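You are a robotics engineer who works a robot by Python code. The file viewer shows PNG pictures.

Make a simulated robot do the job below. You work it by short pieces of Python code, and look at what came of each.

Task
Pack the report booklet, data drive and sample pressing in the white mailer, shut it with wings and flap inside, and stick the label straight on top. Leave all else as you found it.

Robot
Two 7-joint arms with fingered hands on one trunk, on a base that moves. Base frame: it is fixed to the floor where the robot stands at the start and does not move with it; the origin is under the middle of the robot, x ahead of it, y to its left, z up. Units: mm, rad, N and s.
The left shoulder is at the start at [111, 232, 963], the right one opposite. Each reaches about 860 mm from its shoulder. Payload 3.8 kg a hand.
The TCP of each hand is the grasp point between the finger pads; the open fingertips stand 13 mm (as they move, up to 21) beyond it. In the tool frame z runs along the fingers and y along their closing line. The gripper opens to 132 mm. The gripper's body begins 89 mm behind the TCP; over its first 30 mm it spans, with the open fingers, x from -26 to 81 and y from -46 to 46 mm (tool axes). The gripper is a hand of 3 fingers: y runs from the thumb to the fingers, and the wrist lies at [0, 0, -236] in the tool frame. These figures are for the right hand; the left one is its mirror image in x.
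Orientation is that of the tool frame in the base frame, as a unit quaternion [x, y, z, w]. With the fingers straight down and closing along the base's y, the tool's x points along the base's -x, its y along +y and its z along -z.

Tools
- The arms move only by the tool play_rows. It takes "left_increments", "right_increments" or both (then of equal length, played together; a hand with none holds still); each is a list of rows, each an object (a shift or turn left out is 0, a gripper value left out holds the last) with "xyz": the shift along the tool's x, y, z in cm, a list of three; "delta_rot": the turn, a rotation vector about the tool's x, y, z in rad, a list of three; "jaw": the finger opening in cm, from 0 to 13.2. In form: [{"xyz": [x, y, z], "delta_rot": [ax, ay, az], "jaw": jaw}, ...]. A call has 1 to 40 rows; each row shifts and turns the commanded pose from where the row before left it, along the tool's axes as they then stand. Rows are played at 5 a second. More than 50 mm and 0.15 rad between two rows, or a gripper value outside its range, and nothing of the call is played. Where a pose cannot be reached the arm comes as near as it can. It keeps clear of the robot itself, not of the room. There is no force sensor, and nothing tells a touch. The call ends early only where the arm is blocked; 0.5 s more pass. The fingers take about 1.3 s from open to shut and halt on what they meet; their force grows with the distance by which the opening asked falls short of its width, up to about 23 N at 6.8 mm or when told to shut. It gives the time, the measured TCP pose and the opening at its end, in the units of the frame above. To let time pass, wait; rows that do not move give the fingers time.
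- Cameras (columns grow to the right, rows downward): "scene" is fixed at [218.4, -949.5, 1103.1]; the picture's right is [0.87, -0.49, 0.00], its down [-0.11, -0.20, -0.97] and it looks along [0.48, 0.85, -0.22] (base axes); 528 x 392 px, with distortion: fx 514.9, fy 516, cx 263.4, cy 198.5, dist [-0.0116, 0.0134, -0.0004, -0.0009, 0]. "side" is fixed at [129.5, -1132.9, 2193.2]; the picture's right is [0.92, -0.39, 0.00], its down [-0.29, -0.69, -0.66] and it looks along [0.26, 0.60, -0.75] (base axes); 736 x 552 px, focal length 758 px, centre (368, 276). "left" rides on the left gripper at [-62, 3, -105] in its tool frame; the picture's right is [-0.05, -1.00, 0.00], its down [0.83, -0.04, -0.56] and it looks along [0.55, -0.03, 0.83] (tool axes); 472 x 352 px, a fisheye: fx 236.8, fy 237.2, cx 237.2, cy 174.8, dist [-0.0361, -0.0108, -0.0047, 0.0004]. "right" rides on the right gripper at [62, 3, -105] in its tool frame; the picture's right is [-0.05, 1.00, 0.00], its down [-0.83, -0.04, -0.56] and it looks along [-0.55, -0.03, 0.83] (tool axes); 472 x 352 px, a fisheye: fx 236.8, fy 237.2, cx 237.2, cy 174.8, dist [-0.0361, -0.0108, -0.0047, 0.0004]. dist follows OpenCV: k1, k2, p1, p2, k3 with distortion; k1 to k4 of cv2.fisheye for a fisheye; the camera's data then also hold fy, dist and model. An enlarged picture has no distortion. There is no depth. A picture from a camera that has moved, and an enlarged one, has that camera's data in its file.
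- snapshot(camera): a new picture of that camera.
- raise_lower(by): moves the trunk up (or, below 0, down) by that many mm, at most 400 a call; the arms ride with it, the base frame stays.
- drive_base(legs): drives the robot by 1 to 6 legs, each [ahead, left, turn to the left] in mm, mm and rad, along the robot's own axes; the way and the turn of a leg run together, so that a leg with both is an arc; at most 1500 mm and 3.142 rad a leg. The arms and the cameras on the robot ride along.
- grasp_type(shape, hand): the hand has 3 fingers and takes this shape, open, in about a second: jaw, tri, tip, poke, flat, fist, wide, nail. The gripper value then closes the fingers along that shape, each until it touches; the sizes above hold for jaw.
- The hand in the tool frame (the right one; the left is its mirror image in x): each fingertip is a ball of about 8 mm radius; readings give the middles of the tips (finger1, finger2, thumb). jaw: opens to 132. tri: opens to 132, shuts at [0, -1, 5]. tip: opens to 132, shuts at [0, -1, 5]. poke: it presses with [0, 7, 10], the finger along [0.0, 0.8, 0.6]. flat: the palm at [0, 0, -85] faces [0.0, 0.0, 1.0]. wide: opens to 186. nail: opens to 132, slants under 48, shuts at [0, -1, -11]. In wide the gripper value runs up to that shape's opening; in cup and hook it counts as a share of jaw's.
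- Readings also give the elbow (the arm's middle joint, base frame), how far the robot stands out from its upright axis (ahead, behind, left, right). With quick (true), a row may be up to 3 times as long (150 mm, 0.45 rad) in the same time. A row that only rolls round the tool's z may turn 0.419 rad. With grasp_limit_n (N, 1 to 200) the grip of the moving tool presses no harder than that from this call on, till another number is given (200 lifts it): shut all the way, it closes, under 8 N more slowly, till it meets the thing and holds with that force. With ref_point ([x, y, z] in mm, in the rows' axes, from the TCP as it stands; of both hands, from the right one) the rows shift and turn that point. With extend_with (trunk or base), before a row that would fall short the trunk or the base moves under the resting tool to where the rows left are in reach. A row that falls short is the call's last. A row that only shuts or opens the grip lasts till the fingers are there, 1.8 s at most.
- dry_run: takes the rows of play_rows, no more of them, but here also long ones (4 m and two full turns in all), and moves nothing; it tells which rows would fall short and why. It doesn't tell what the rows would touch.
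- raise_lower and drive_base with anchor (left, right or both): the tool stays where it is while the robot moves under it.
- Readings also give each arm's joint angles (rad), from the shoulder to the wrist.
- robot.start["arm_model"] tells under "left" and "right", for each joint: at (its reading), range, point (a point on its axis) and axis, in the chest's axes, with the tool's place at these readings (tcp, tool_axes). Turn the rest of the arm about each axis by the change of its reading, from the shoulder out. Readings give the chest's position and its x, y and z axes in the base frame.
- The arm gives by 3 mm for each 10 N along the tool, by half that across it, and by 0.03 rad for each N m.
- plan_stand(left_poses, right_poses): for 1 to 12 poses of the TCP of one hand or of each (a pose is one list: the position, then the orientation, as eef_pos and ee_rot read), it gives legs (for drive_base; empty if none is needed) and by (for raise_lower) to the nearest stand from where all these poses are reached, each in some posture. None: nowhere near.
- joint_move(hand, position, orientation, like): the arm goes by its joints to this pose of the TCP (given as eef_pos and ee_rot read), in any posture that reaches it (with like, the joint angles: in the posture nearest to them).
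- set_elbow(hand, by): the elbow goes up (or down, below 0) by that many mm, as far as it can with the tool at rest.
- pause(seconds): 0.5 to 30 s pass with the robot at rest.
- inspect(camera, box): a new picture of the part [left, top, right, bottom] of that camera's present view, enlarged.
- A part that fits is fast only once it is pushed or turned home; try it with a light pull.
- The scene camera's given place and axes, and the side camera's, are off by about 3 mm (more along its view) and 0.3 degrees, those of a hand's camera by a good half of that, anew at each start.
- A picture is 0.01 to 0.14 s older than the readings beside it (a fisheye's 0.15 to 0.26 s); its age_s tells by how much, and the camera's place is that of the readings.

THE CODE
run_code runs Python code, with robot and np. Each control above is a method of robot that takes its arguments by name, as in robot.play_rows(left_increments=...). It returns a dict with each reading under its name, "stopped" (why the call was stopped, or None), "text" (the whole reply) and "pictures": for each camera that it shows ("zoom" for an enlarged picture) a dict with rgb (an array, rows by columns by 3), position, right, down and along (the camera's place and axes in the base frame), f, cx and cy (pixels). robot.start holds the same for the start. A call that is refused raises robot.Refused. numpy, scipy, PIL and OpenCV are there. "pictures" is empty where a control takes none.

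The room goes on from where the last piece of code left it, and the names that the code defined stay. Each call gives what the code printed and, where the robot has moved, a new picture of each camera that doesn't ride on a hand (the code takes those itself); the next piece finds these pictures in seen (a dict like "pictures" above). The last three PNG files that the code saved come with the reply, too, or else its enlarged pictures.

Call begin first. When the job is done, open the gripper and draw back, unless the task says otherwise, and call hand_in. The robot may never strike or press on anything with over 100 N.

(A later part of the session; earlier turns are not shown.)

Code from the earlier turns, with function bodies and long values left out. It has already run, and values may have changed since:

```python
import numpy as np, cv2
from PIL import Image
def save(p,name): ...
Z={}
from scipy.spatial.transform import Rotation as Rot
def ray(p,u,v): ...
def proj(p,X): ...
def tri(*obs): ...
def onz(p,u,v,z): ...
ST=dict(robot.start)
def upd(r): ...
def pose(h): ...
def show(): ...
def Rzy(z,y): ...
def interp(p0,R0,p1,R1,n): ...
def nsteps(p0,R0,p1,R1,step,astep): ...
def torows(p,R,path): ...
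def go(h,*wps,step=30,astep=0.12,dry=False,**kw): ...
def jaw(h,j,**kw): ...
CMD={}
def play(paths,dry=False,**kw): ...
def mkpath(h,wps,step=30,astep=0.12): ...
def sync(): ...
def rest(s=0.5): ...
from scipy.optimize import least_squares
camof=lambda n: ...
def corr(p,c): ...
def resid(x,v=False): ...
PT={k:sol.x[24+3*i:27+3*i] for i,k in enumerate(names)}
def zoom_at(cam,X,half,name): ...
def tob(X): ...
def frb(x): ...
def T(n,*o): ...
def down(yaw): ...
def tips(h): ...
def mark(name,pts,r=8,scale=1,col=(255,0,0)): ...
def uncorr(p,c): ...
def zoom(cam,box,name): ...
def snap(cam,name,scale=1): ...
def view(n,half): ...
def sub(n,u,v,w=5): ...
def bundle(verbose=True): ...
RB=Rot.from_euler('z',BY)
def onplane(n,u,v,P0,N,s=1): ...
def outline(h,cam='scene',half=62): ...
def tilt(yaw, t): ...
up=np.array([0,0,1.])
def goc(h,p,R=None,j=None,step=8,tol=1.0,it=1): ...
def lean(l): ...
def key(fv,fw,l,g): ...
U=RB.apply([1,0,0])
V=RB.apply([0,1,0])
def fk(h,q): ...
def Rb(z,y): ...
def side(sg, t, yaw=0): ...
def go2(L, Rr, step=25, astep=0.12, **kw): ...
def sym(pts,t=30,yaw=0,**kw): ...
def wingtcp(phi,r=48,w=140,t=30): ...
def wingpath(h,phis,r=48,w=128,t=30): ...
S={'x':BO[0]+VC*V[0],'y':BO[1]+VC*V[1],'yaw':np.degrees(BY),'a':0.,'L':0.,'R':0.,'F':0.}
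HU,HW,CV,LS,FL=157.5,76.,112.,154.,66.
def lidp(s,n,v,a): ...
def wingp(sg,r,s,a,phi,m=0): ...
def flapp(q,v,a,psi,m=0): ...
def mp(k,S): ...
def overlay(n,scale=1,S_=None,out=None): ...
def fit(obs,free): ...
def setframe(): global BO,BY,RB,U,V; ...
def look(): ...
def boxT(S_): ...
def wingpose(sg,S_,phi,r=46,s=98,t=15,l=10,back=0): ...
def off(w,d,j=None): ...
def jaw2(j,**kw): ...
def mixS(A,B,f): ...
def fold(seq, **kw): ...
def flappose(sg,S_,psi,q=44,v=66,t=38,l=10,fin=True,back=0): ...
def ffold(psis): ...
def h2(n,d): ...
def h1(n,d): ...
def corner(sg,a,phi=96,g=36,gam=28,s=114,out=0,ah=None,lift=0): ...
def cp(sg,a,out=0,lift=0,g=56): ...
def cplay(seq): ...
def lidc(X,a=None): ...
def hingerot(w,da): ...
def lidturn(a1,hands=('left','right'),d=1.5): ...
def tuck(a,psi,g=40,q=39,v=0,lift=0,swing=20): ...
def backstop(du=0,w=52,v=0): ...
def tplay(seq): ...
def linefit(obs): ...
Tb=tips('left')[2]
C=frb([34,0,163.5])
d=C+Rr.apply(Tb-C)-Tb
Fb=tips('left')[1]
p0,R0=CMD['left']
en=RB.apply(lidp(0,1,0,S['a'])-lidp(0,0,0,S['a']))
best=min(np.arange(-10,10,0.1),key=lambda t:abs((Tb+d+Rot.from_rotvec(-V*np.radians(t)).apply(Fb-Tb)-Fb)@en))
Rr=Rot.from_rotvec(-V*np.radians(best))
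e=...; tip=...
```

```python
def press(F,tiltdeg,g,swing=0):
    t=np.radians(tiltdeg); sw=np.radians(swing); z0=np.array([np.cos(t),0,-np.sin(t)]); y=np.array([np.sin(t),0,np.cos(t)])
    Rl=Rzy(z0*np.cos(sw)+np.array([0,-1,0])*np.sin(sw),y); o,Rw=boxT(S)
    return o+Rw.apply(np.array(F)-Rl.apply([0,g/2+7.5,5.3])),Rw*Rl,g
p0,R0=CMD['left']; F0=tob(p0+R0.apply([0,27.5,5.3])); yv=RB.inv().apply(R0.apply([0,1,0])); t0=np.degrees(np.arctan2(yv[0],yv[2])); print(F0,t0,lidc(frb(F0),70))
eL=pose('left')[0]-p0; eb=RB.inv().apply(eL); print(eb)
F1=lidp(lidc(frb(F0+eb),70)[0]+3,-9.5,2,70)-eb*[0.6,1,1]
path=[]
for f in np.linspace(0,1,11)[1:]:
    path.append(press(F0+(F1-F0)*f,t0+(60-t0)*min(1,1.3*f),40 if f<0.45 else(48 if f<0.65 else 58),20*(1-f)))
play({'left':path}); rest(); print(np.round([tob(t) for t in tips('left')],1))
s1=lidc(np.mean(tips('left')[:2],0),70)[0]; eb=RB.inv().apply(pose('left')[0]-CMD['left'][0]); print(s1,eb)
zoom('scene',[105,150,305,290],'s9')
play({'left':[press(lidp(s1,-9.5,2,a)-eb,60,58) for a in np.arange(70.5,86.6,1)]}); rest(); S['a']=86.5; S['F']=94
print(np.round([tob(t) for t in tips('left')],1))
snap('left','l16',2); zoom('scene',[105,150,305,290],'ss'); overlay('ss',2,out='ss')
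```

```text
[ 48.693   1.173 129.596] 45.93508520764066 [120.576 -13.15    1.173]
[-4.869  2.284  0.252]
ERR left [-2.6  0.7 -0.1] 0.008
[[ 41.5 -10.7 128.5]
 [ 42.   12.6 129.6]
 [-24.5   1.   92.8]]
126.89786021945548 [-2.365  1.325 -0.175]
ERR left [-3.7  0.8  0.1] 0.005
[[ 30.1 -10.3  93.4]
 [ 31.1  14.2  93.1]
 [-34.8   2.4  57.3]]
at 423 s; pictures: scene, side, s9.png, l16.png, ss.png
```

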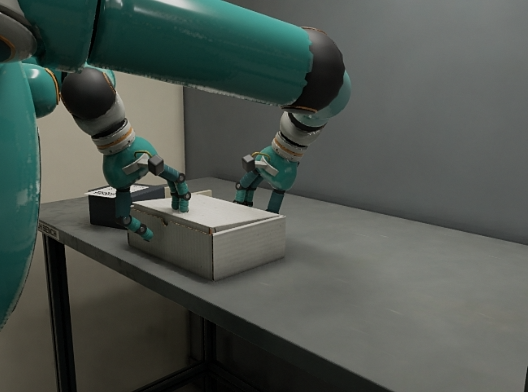

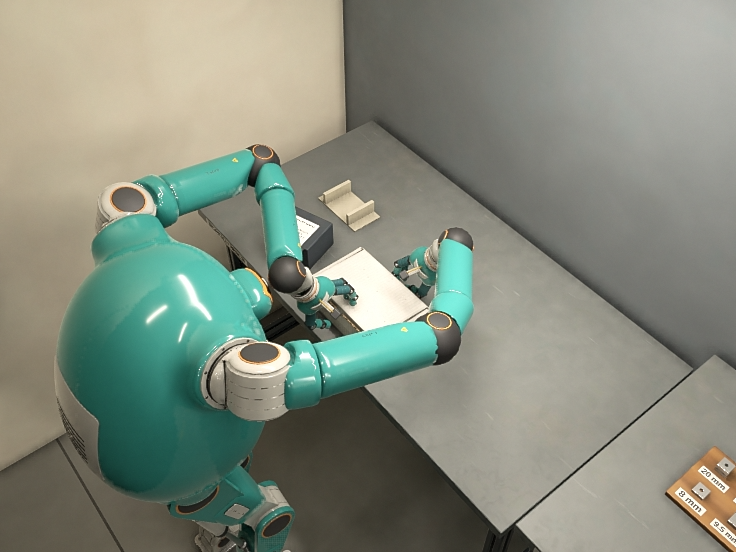

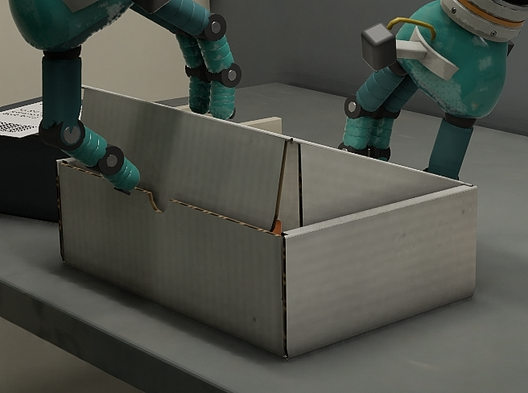

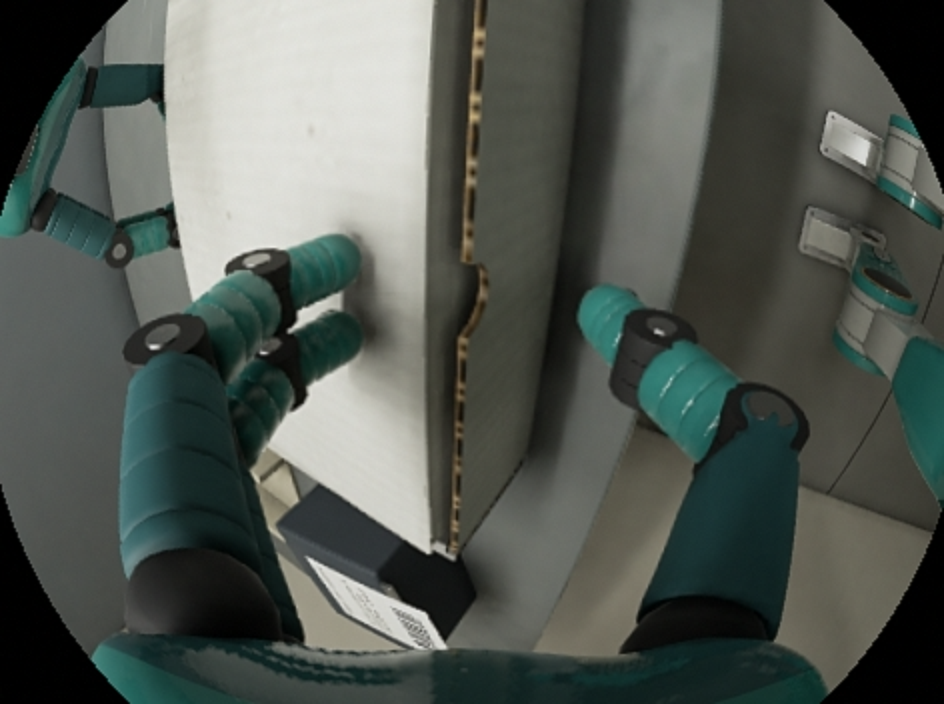

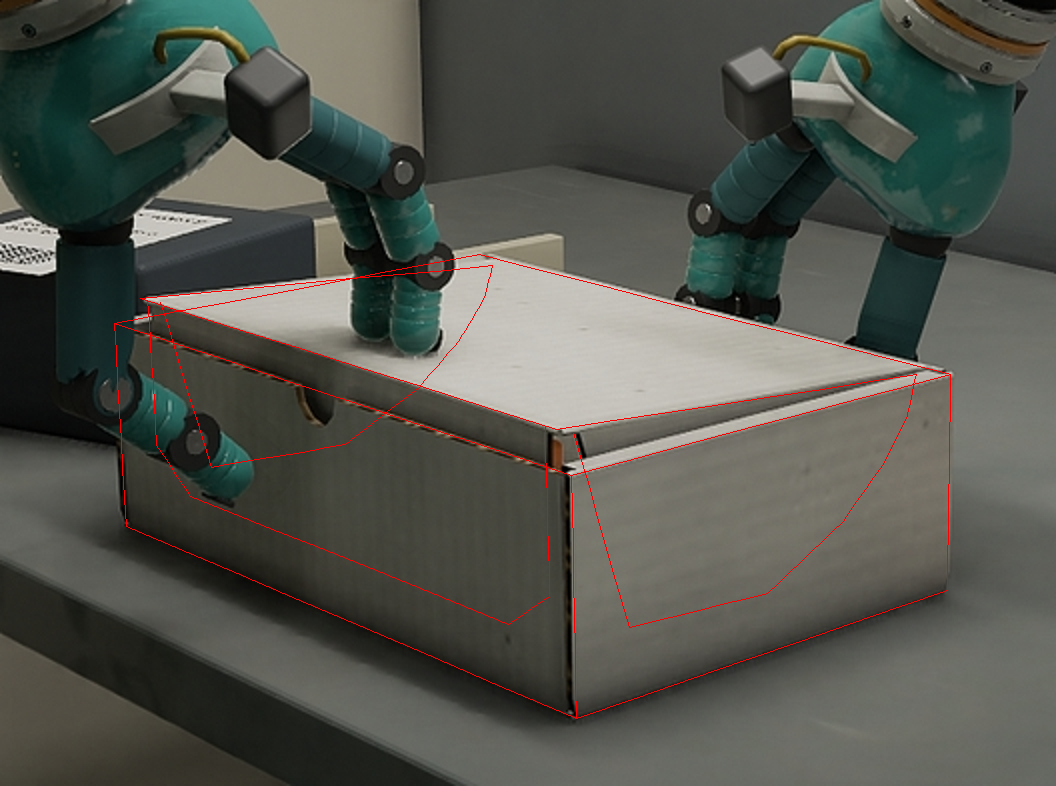

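```python
for dz in (3,3,2,1.5,1.5):
    go('left',(CMD['left'][0]-[0,0,dz],),step=1.5); rest()
    print(dz,np.round([tob(t) for t in tips('left')[:2]],1).tolist(),RB.inv().apply(pose('left')[0]-CMD['left'][0]).round(1),ST['left_fingertips'][:2])
zoom('scene',[105,170,305,290],'ss'); zoom('scene',[175,205,255,265],'s9'); snap('left','l16',2)
```

```text
ERR left [-3.   0.6 -0.3] 0.004
3 [[30.6, -10.7, 90.4], [31.0, 14.1, 89.8]] [-2.9  1.4 -0.5] [[-12.7, 36.5, 4.5], [12.1, 36.6, 5.3]]
ERR left [-2.1 -0.2 -0.8] 0.005
3 [[31.3, -11.7, 87.0], [31.8, 13.1, 86.4]] [-2.1  0.4 -0.9] [[-12.7, 36.5, 4.5], [12.1, 36.6, 5.3]]
ERR left [-3.3  0.2 -1.8] 0.005
2 [[31.8, -9.3, 82.6], [29.1, 13.7, 84.0]] [-3.6  1.1 -1.7] [[-11.1, 37.4, 6.8], [11.9, 35.8, 4.3]]
ERR left [-3.6  0.1 -0.6] 0.005
1.5 [[30.6, -10.0, 83.2], [30.3, 13.9, 83.0]] [-3.7  1.3 -0.8] [[-11.9, 37.1, 5.2], [12.0, 36.7, 5.3]]
ERR left [-3.7  1.4 -1. ] 0.007
1.5 [[30.7, -9.2, 81.1], [30.6, 14.9, 81.4]] [-3.5  2.3 -0.9] [[-12.1, 36.7, 5.6], [12.0, 36.7, 5.3]]
at 429 s; pictures: scene, side, ss.png, s9.png, l16.png
```

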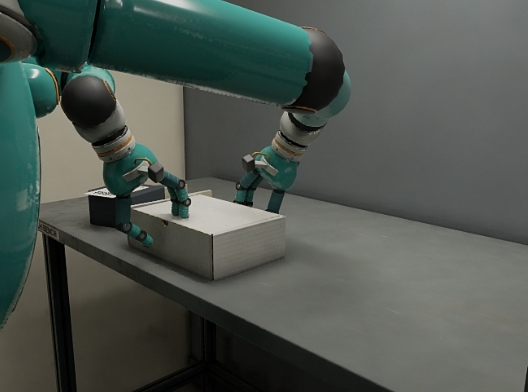

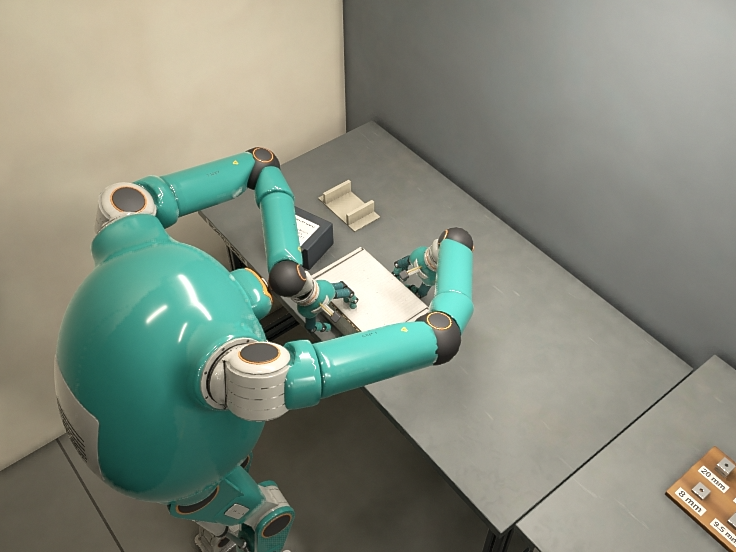

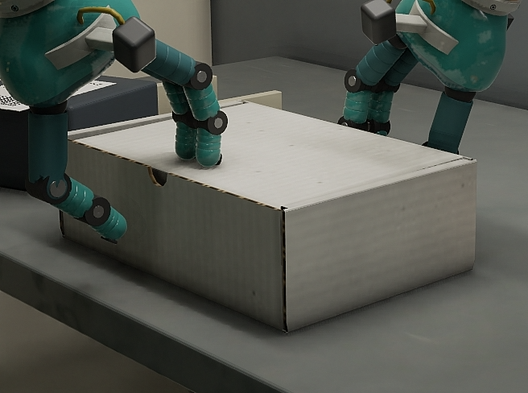

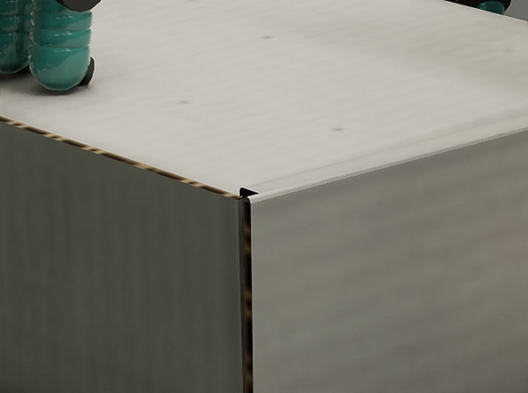

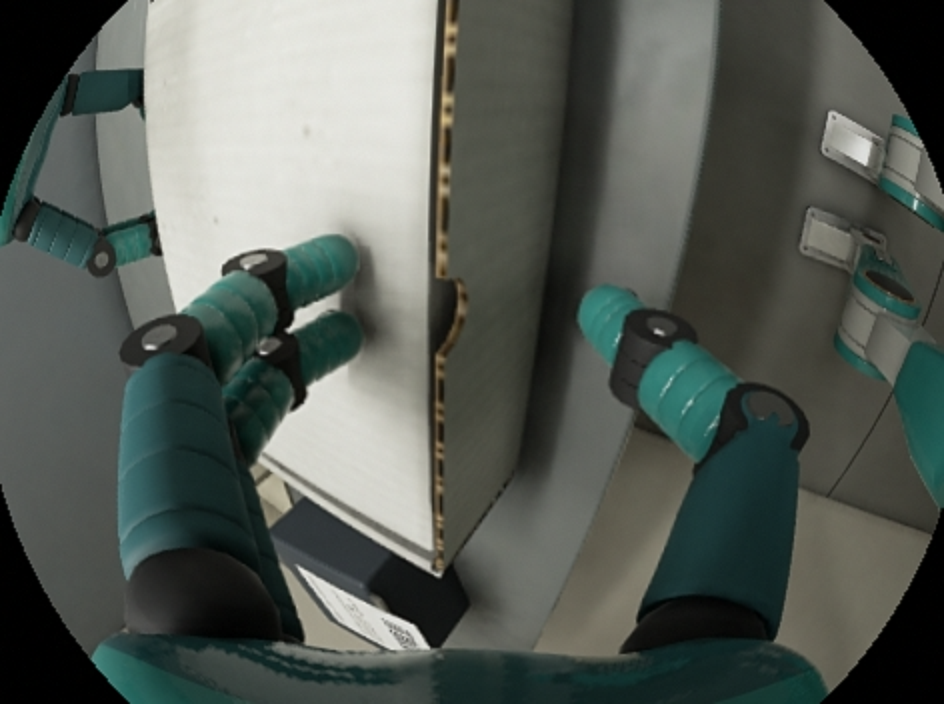

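```python
rest(1.0)
go('left',(CMD['left'][0]+[0,0,12],),step=3); go('left',(CMD['left'][0]+[0,0,50],),step=15)
go('right',(CMD['right'][0]+20*U,),step=6); go('right',backstop(30,150),(frb([170,-200,200]),),step=20); rest(3.0)
zoom('scene',[105,170,305,290],'ss'); zoom('scene',[175,205,255,265],'s9'); snap('left','l16',2)
```

```text
ERR left [-2.4  0.8 -1.8] 0.008
ERR left [-4.9  1.6  0.1] 0.008
ERR right [-1.9 -0.6  0.8] 0.005
at 441 s; pictures: scene, side, ss.png, s9.png, l16.png
```

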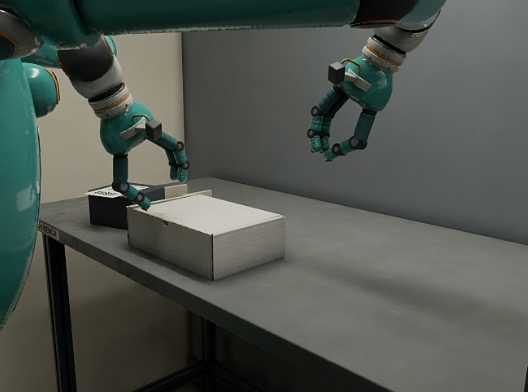

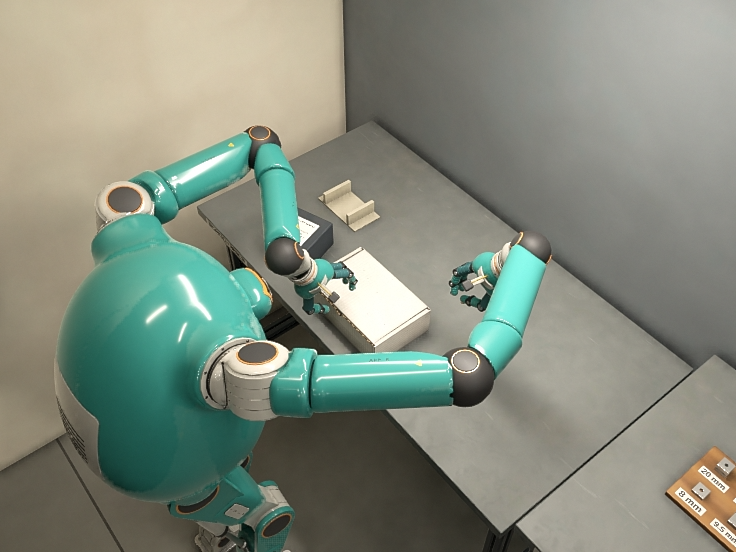

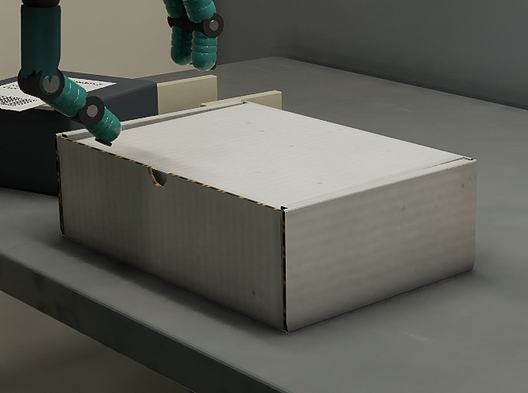

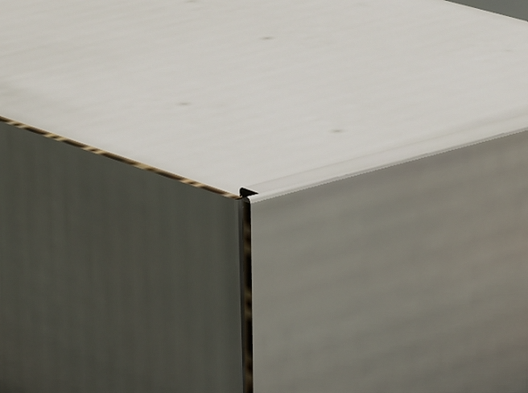

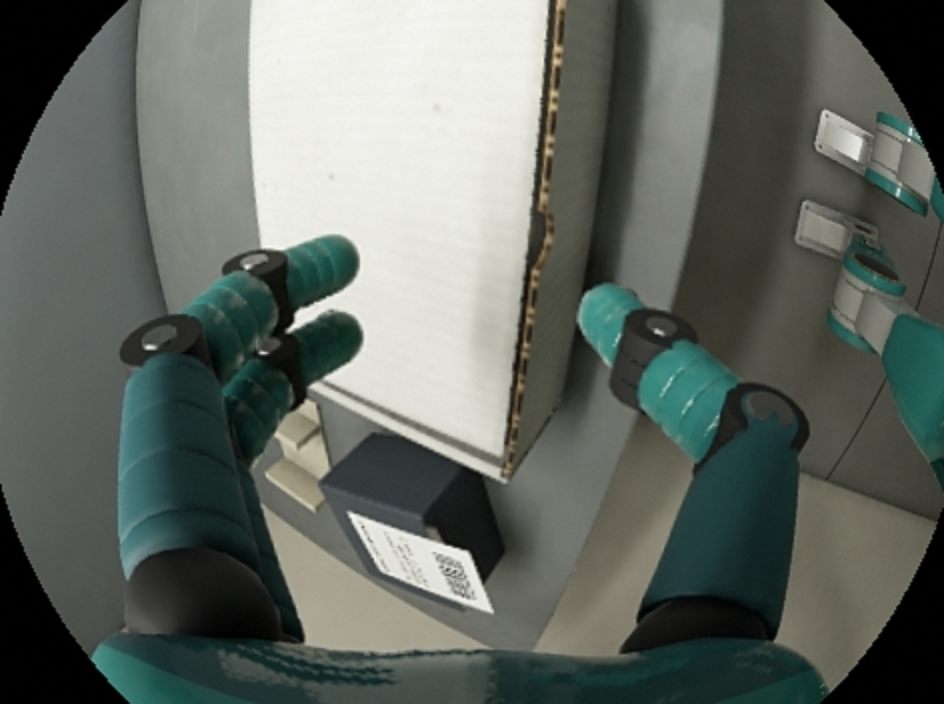

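```python
S.update(a=91,F=90)
go('left',(frb([10,60,220]),),(frb([20,250,200]),down(105.25-45)),step=22); rest(); show()
zoom('scene',[80,175,150,225],'s9'); snap('left','l16',2); zoom_at('left',[440,105,875],60,'l17')
```

```text
ERR left [-5.6  1.1 -0.2] 0.011
left [429.3 104.6 998.4] y [0.49 0.87 0.  ] z [-0.01  0.   -1.  ] gap 58.2 q [ 1.55  1.42 -1.13  2.18  1.76 -1.56  1.91] elb [211.9, 307.5, 1233.1]
right [ 700.  -290.1  998.9] y [-0.16  0.86  0.49] z [-0.26  0.44 -0.86] gap 5.4 q [ 1.55  1.11 -1.19  1.28  2.14 -1.47 -1.05] elb [526.0, -577.2, 1194.8]
t 444.4 base [132.0, -233.4, 0.267] trunk [-462.0, 19.0]
at 444 s; pictures: scene, side, s9.png, l16.png, l17.png
```

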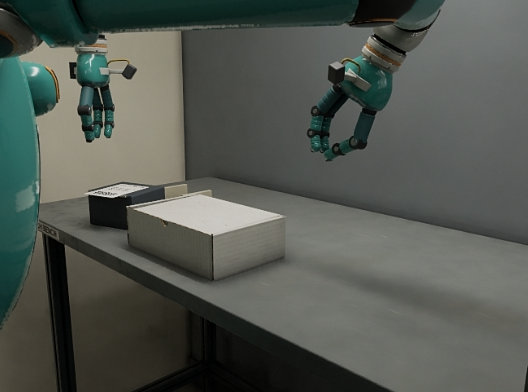

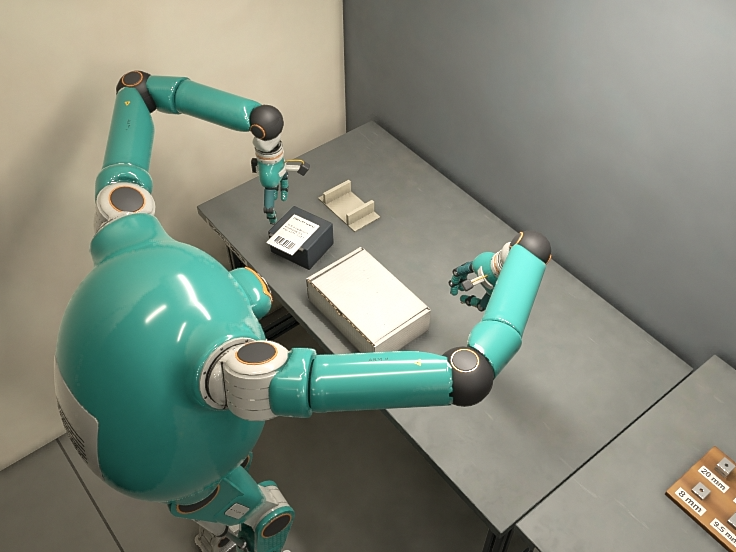

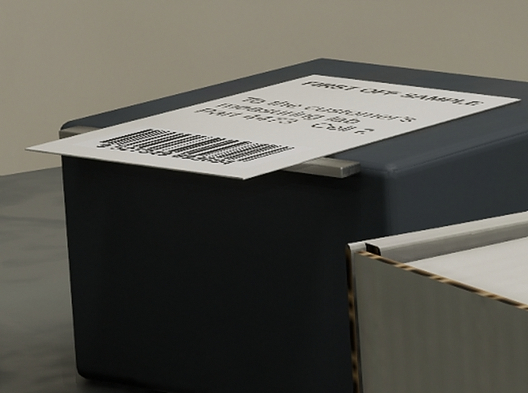

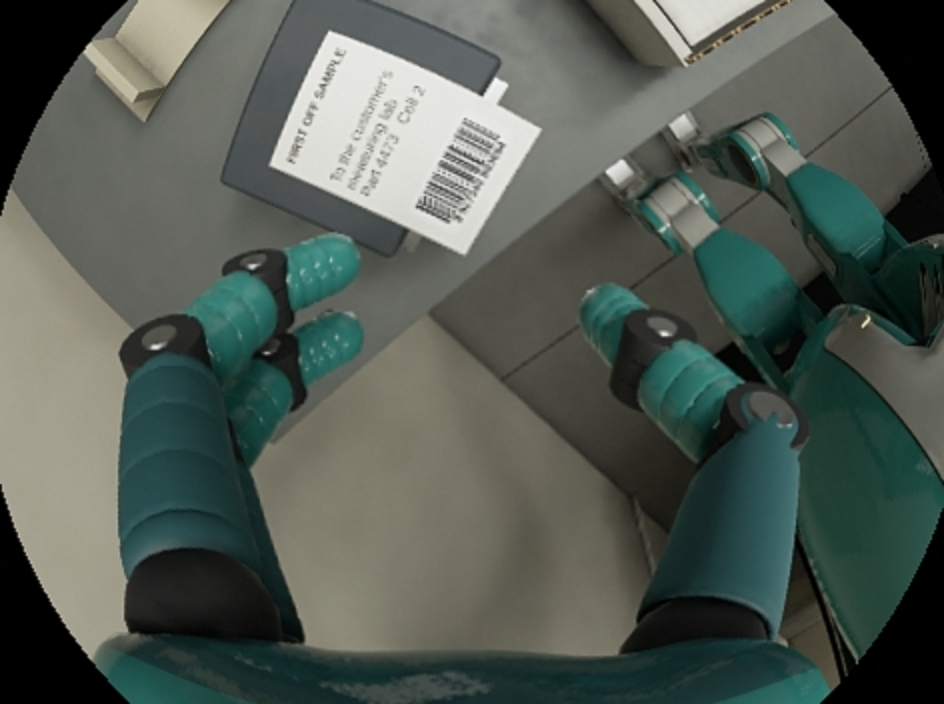

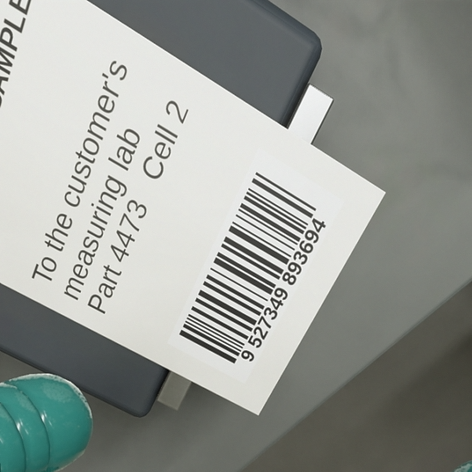

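```python
LnR=T('nR',('s9',244,178),('l17',386,192)); LnL=T('nL',('s9',26,149),('l17',258,415))
LfR=T('fR',('s9',521,99),('l16',329/2,31/2)); LfL=T('fL',('s9',312,74),('l16',268/2,165/2))
for k in('LnR','LnL','LfR','LfL'): print(k,PT[k].round(1))
LC=[PT[k] for k in('LnR','LnL','LfL','LfR')]
ln=(LC[0]+LC[1])/2; lf=(LC[2]+LC[3])/2; LD=(lf-ln); LL=np.linalg.norm(LD); LD/=LL; print(ln,LL,np.degrees(np.arctan2(LD[1],LD[0])),np.linalg.norm(LC[0]-LC[1]))
for uv in [(333,99),(311,140),(318,84)]: print('bar',((onz(Z['l17'],*uv,874.5)-ln)@LD).round(1))
for uv in [(620,420),(700,405),(910,340),(605,470)]: print(tob(onz(Z['l1'],uv[0]/2,uv[1]/2,0)).round(0))
print(tob([*ST['robot x, y, heading'][:2],0]))
Image.fromarray(np.clip(Z['l1']['rgb'].astype(float)**0.6*11,0,255).astype(np.uint8)).resize((944,704)).save('m.png')
```

```text
nR [442.1  59.2 875.4] box [ 16.3 205.4  76.4] res [0.1 0.1]
nL [399.  121.7 875.4] box [ -8.3 277.3  76.4] res [0.1 0.1]
fR [535.5 124.1 875.3] box [123.8 242.5  76.3] res [0.1 0.1]
fL [492.6 187.  875.5] box [ 99.5 314.7  76.5] res [0.6 0.6]
LnR [442.1  61.2 874.6]
LnL [399.5 123.7 875.6]
LfR [536.  125.7 875.1]
LfL [492.7 188.7 874.3]
[420.815  92.406 875.062] 113.82482023663866 34.71949209273693 75.62633534645805
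bar 23.2
bar 23.5
bar 28.3
[-1034.   -21.  -799.]
[-1047.  -342.  -799.]
[-1022. -1614.  -799.]
[-1298.    45.  -799.]
[-361.705    8.023 -799.   ]
at 444 s; pictures: m.png
```

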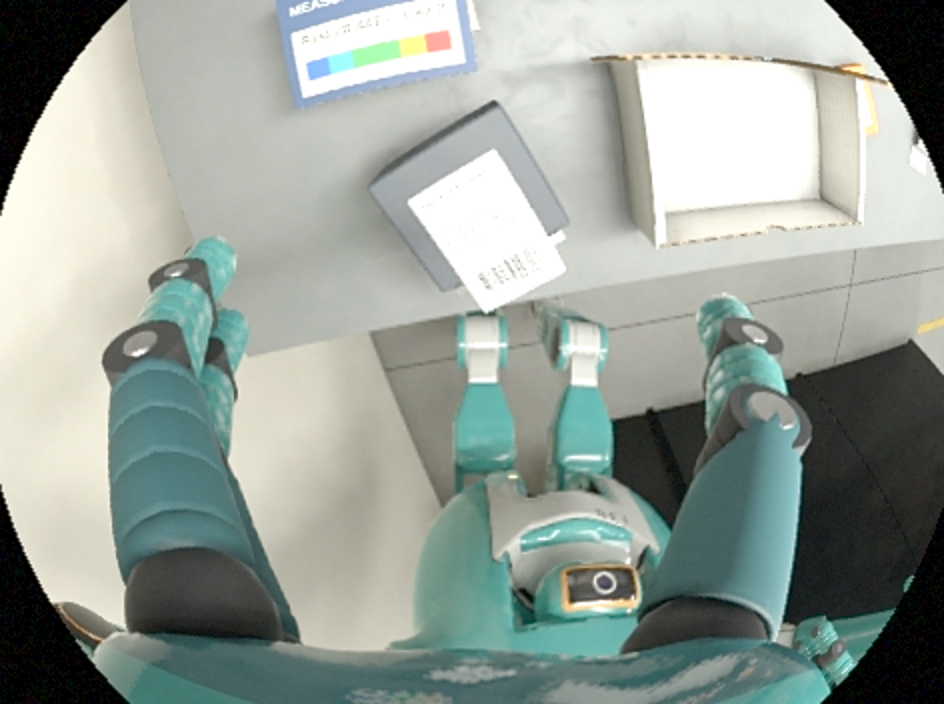

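```python
go('left',(frb([40,300,260]),),); go('right',(frb([60,-260,240]),down(105.8)),)
upd(robot.drive_base(legs=[[-230,50,0.0]])); rest(); sync(); show(); print(tob([*ST['robot x, y, heading'][:2],0]))
ln=(LnR+LnL)/2*0.6+ln*0.4
def lab(P,yaw,pitch,g=None,back=0):
    y_=np.radians(yaw); t=np.radians(pitch); d=np.array([np.cos(y_),np.sin(y_),0])
    R=Rzy(d*np.cos(t)-up*np.sin(t),-up)
    return np.array(P)-R.apply([0,0,3.7])-d*back,R,g
LP=ln+LD*9.5; LP[2]=875.1; lyaw=34.7
go('right',(frb([-120,-60,190]),lab(LP,15,45)[1]),lab(LP+[0,0,30],lyaw,12,back=70),lab(LP,lyaw,12),lab(LP+[0,0,60],lyaw,12),lab(frb([25,0,140]),15.8,12),lab(frb([25,0,100]),15.8,26),lab(frb([-40,0,100]),15.8,26),dry=True)
```

```text
ERR left [-5.3 -0.4  0. ] 0.006
ERR right [-1.9  1.2 -0.4] 0.012
left [ 203.4  147.3 1057.6] y [ 0.49  0.87 -0.  ] z [-0.01  0.   -1.  ] gap 58.2 q [ 1.62  1.52 -1.05  2.03  1.87 -1.69  1.71] elb [-46.2, 304.5, 1250.5]
right [ 379.  -384.7 1037.8] y [-0.28  0.96  0.  ] z [ 0.01  0.   -1.  ] gap 5.4 q [ 1.76  1.42 -1.28  1.97  1.84 -1.58 -0.63] elb [249.2, -652.9, 1261.6]
t 449.6 base [-95.5, -241.1, 0.268] trunk [-460.0, 21.0]
[-582.744   62.404 -799.   ]
every row is in reach
right fingertips at the last pose, as now bent (base frame): [[443.0, -166.0, 888.0], [437.0, -143.0, 888.0], [449.0, -152.0, 909.0]]
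at 450 s; pictures: scene, side
```

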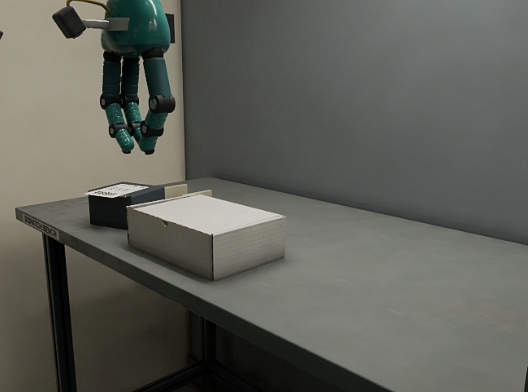

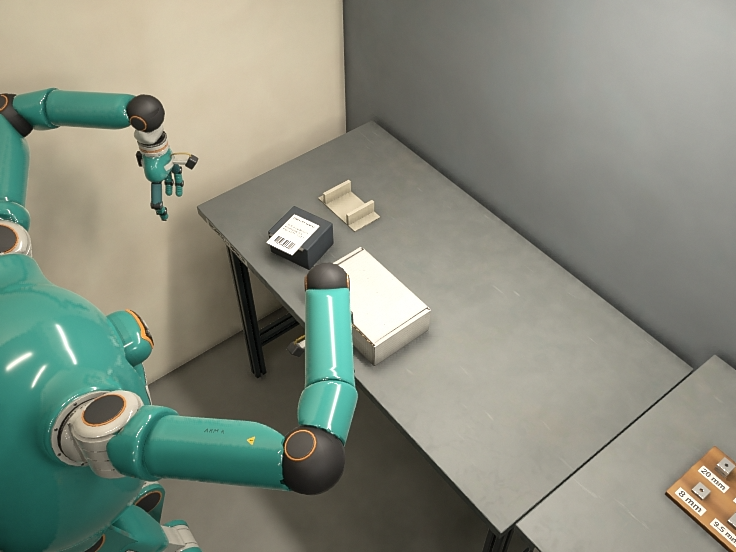

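```python
go('left',(frb([-120,430,290]),),)
go('right',(frb([-130,-80,200]),lab(LP,15,50)[1],26),(frb([-120,100,150]),lab(LP,lyaw,20)[1]),lab(LP+[0,0,15],lyaw,12,26,back=70),step=25)
w=lab(LP,lyaw,12,26,back=28); print(goc('right',w[0],w[1],step=10)); show()
zoom('scene',[55,170,135,230],'s9'); mark('s9',tips('right')+[LP],scale=1); snap('right','r10',2); mark('r10',[LP,LnR,LnL,LfR,LfL],r=1,scale=2); zoom('side',[235,200,345,285],'dd'); mark('dd',tips('right'))
```

```text
ERR right [-1.3  1.5 -0.7] 0.008
ERR right [ 0.   2.3 -0.1] 0.008
[0.432 0.343 0.431]
left [ 248.3  237.7 1089.1] y [0.49 0.87 0.  ] z [-0.01  0.   -1.  ] gap 58.2 q [ 1.64  1.48 -1.05  1.64  1.8  -1.81  1.38] elb [-32.0, 300.5, 1248.4]
right [402.9  79.  876.3] y [-0.17 -0.12 -0.98] z [ 0.8   0.56 -0.21] gap 25.6 q [ 1.55  0.13 -1.76  1.36 -0.15 -1.23 -1.13] elb [271.6, -309.1, 1072.6]
t 459.7 base [-95.5, -241.1, 0.268] trunk [-460.0, 21.0]
at 460 s; pictures: scene, side, s9.png, r10.png, dd.png
```

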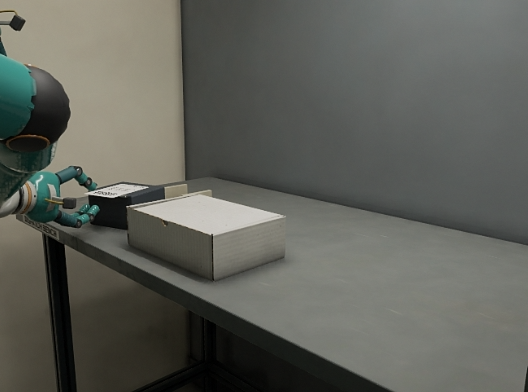

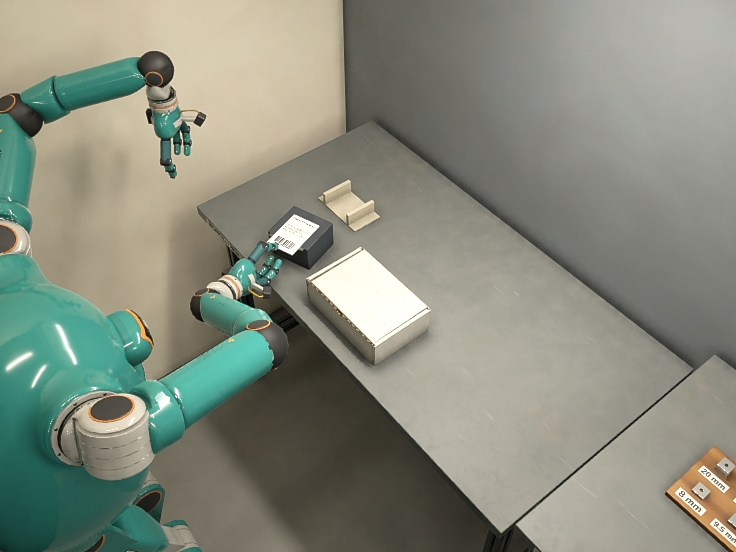

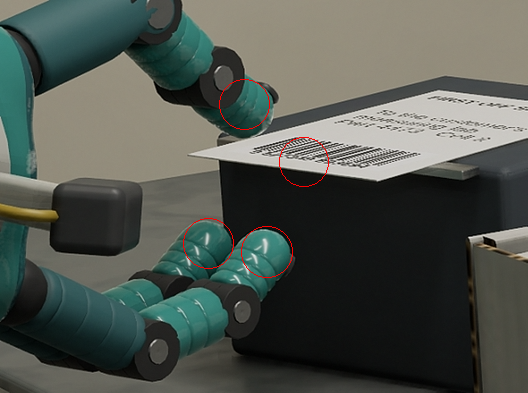

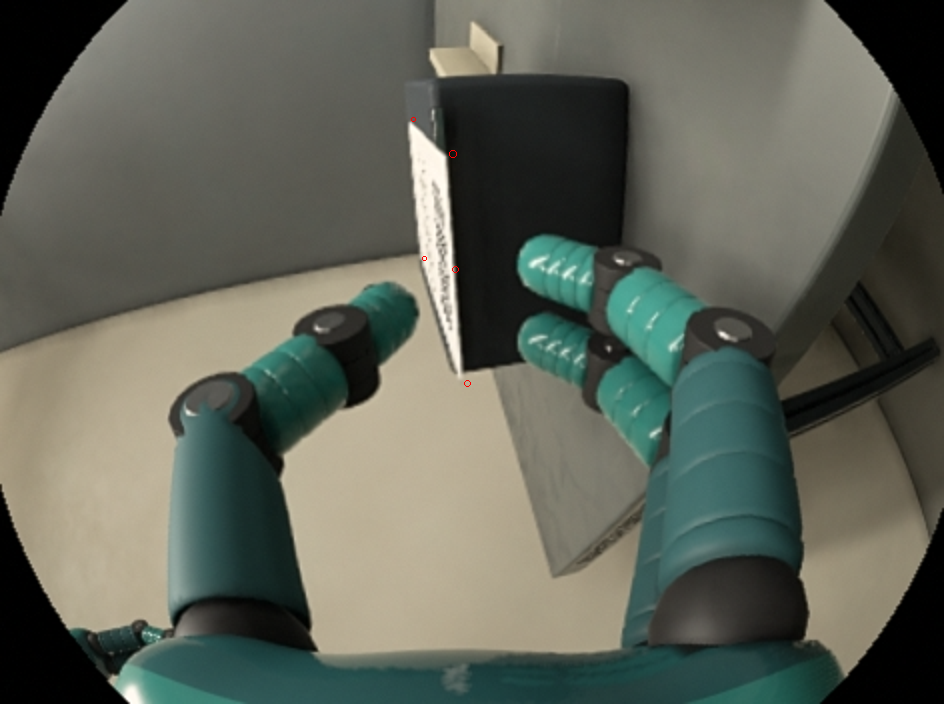

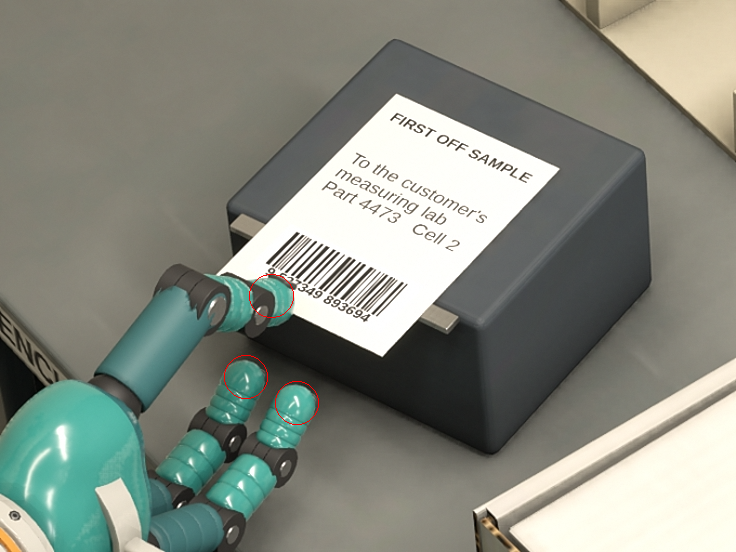

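```python
LP[2]=876.1
w=lab(LP,lyaw,12,26); print(goc('right',w[0],w[1],step=5))
jaw('right',10,grasp_limit_n=14); rest(); zoom('scene',[55,170,135,230],'s8')
jaw('right',0); rest(); print(ST['right_finger_gap'],ST['right_fingertips'])
zoom('scene',[55,170,135,230],'s9'); snap('right','r10',2)
```

```text
ERR right [-0.4  0.2 -2.3] 0.008
[ 1.312 -0.697 -1.269]
0.0 [[12.0, 5.9, 4.8], [-11.4, 6.2, 5.4], [-0.2, -6.5, 2.2]]
at 466 s; pictures: scene, side, s8.png, s9.png, r10.png
```

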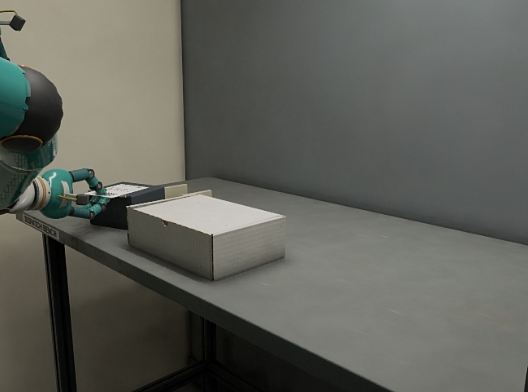

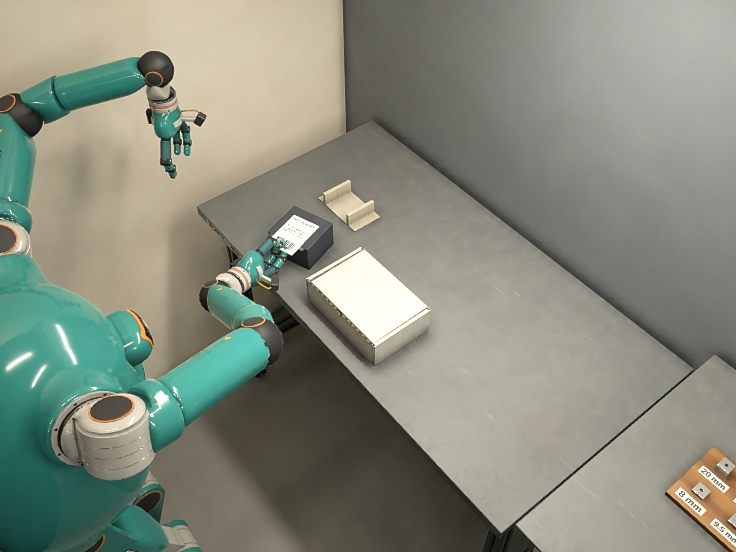

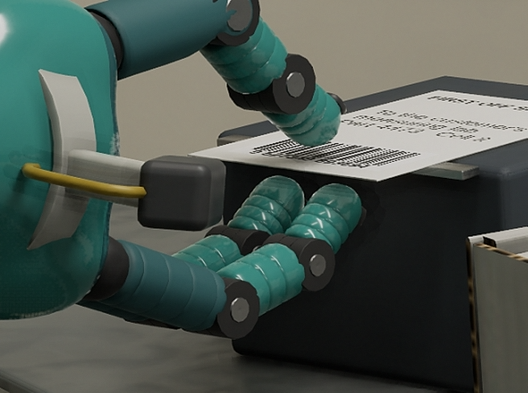

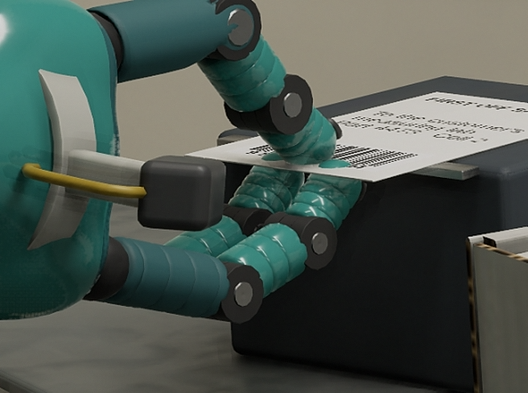

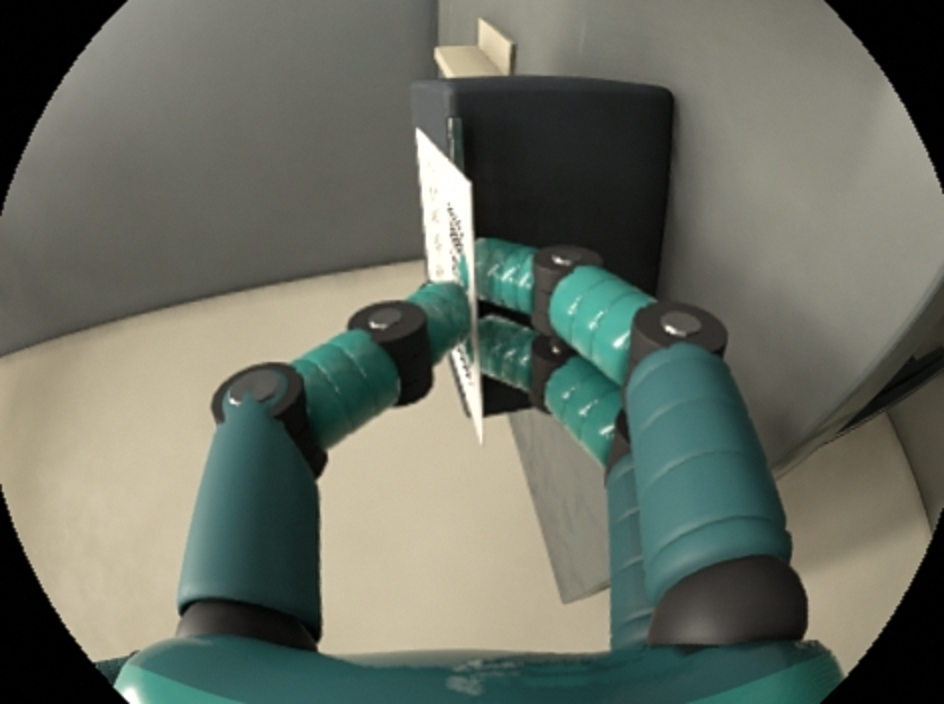

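```python
p0,R0=CMD['right']; piv=(LfR+LfL)/2; ax=np.cross(up,LD)
path=[(piv+Rot.from_rotvec(ax*np.radians(t)).apply(p0-piv),Rot.from_rotvec(ax*np.radians(t))*R0) for t in np.arange(0.7,8.5,0.7)]
print(path[-1][0]-p0)
play({'right':path}); rest(); print(ST['right_finger_gap'],ST['right_fingertips'],pose('right')[0]-CMD['right'][0])
zoom('scene',[65,160,175,240],'s9'); snap('right','r10',2)
```

```text
[ 1.221  0.846 15.546]
ERR right [-1.6  1.3 -1.2] 0.007
0.0 [[12.0, 5.9, 4.8], [-11.4, 6.2, 5.4], [-0.2, -6.5, 2.2]] [-1.671  1.4   -0.993]
at 469 s; pictures: scene, side, s9.png, r10.png
```

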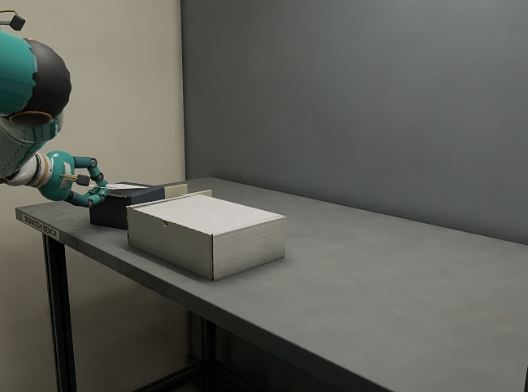

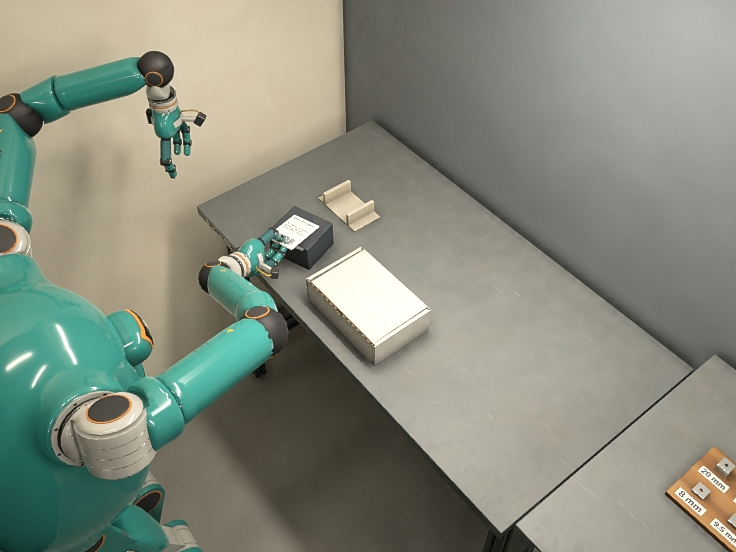

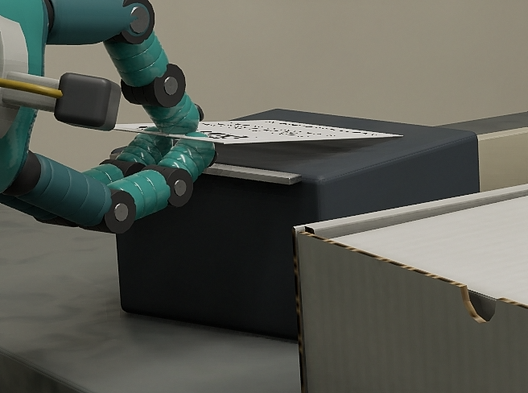

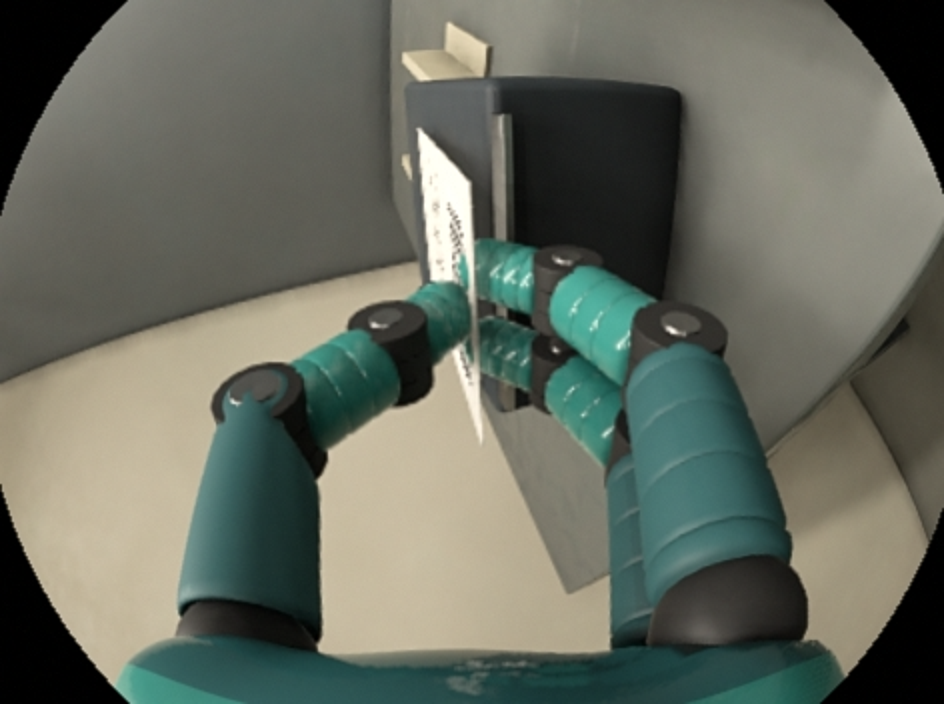

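```python
go('right',(CMD['right'][0]+[0,0,20],),step=5); go('right',(CMD['right'][0]+[0,0,35],),step=12)
go('right',lab(frb([27,0,135]),15.8,22)[:2],step=15); rest(); print(ST['right_finger_gap'])
Rv=Rb([0.15,-0.35,-1],[1,0,0.15])
go('left',(frb([40,280,290]),Rv,100),(frb([100,70,230]),),dry=True)
snap('right','r10',2); zoom('side',[290,225,450,365],'dd'); zoom('scene',[105,150,305,290],'ss')
```

```text
ERR right [-0.1  2.3 -0.7] 0.007
ERR right [-2.5  1.6 -1.5] 0.009
ERR right [ 0.6  2.1 -1.5] 0.008
0.0
left hand would fall short: row 2 (row 2: the arm is stretched; short by 15.0 mm and 0.0 rad; the last pose is in reach with the trunk moved by -50.0 mm; with extend_with the robot looks for a place from which the rows are in reach)
left fingertips at the last pose, as now bent (base frame): [[598.0, -50.0, 1035.0], [593.0, -28.0, 1027.0], [524.0, -59.0, 1021.0]]
at 476 s; pictures: scene, side, r10.png, dd.png, ss.png
```

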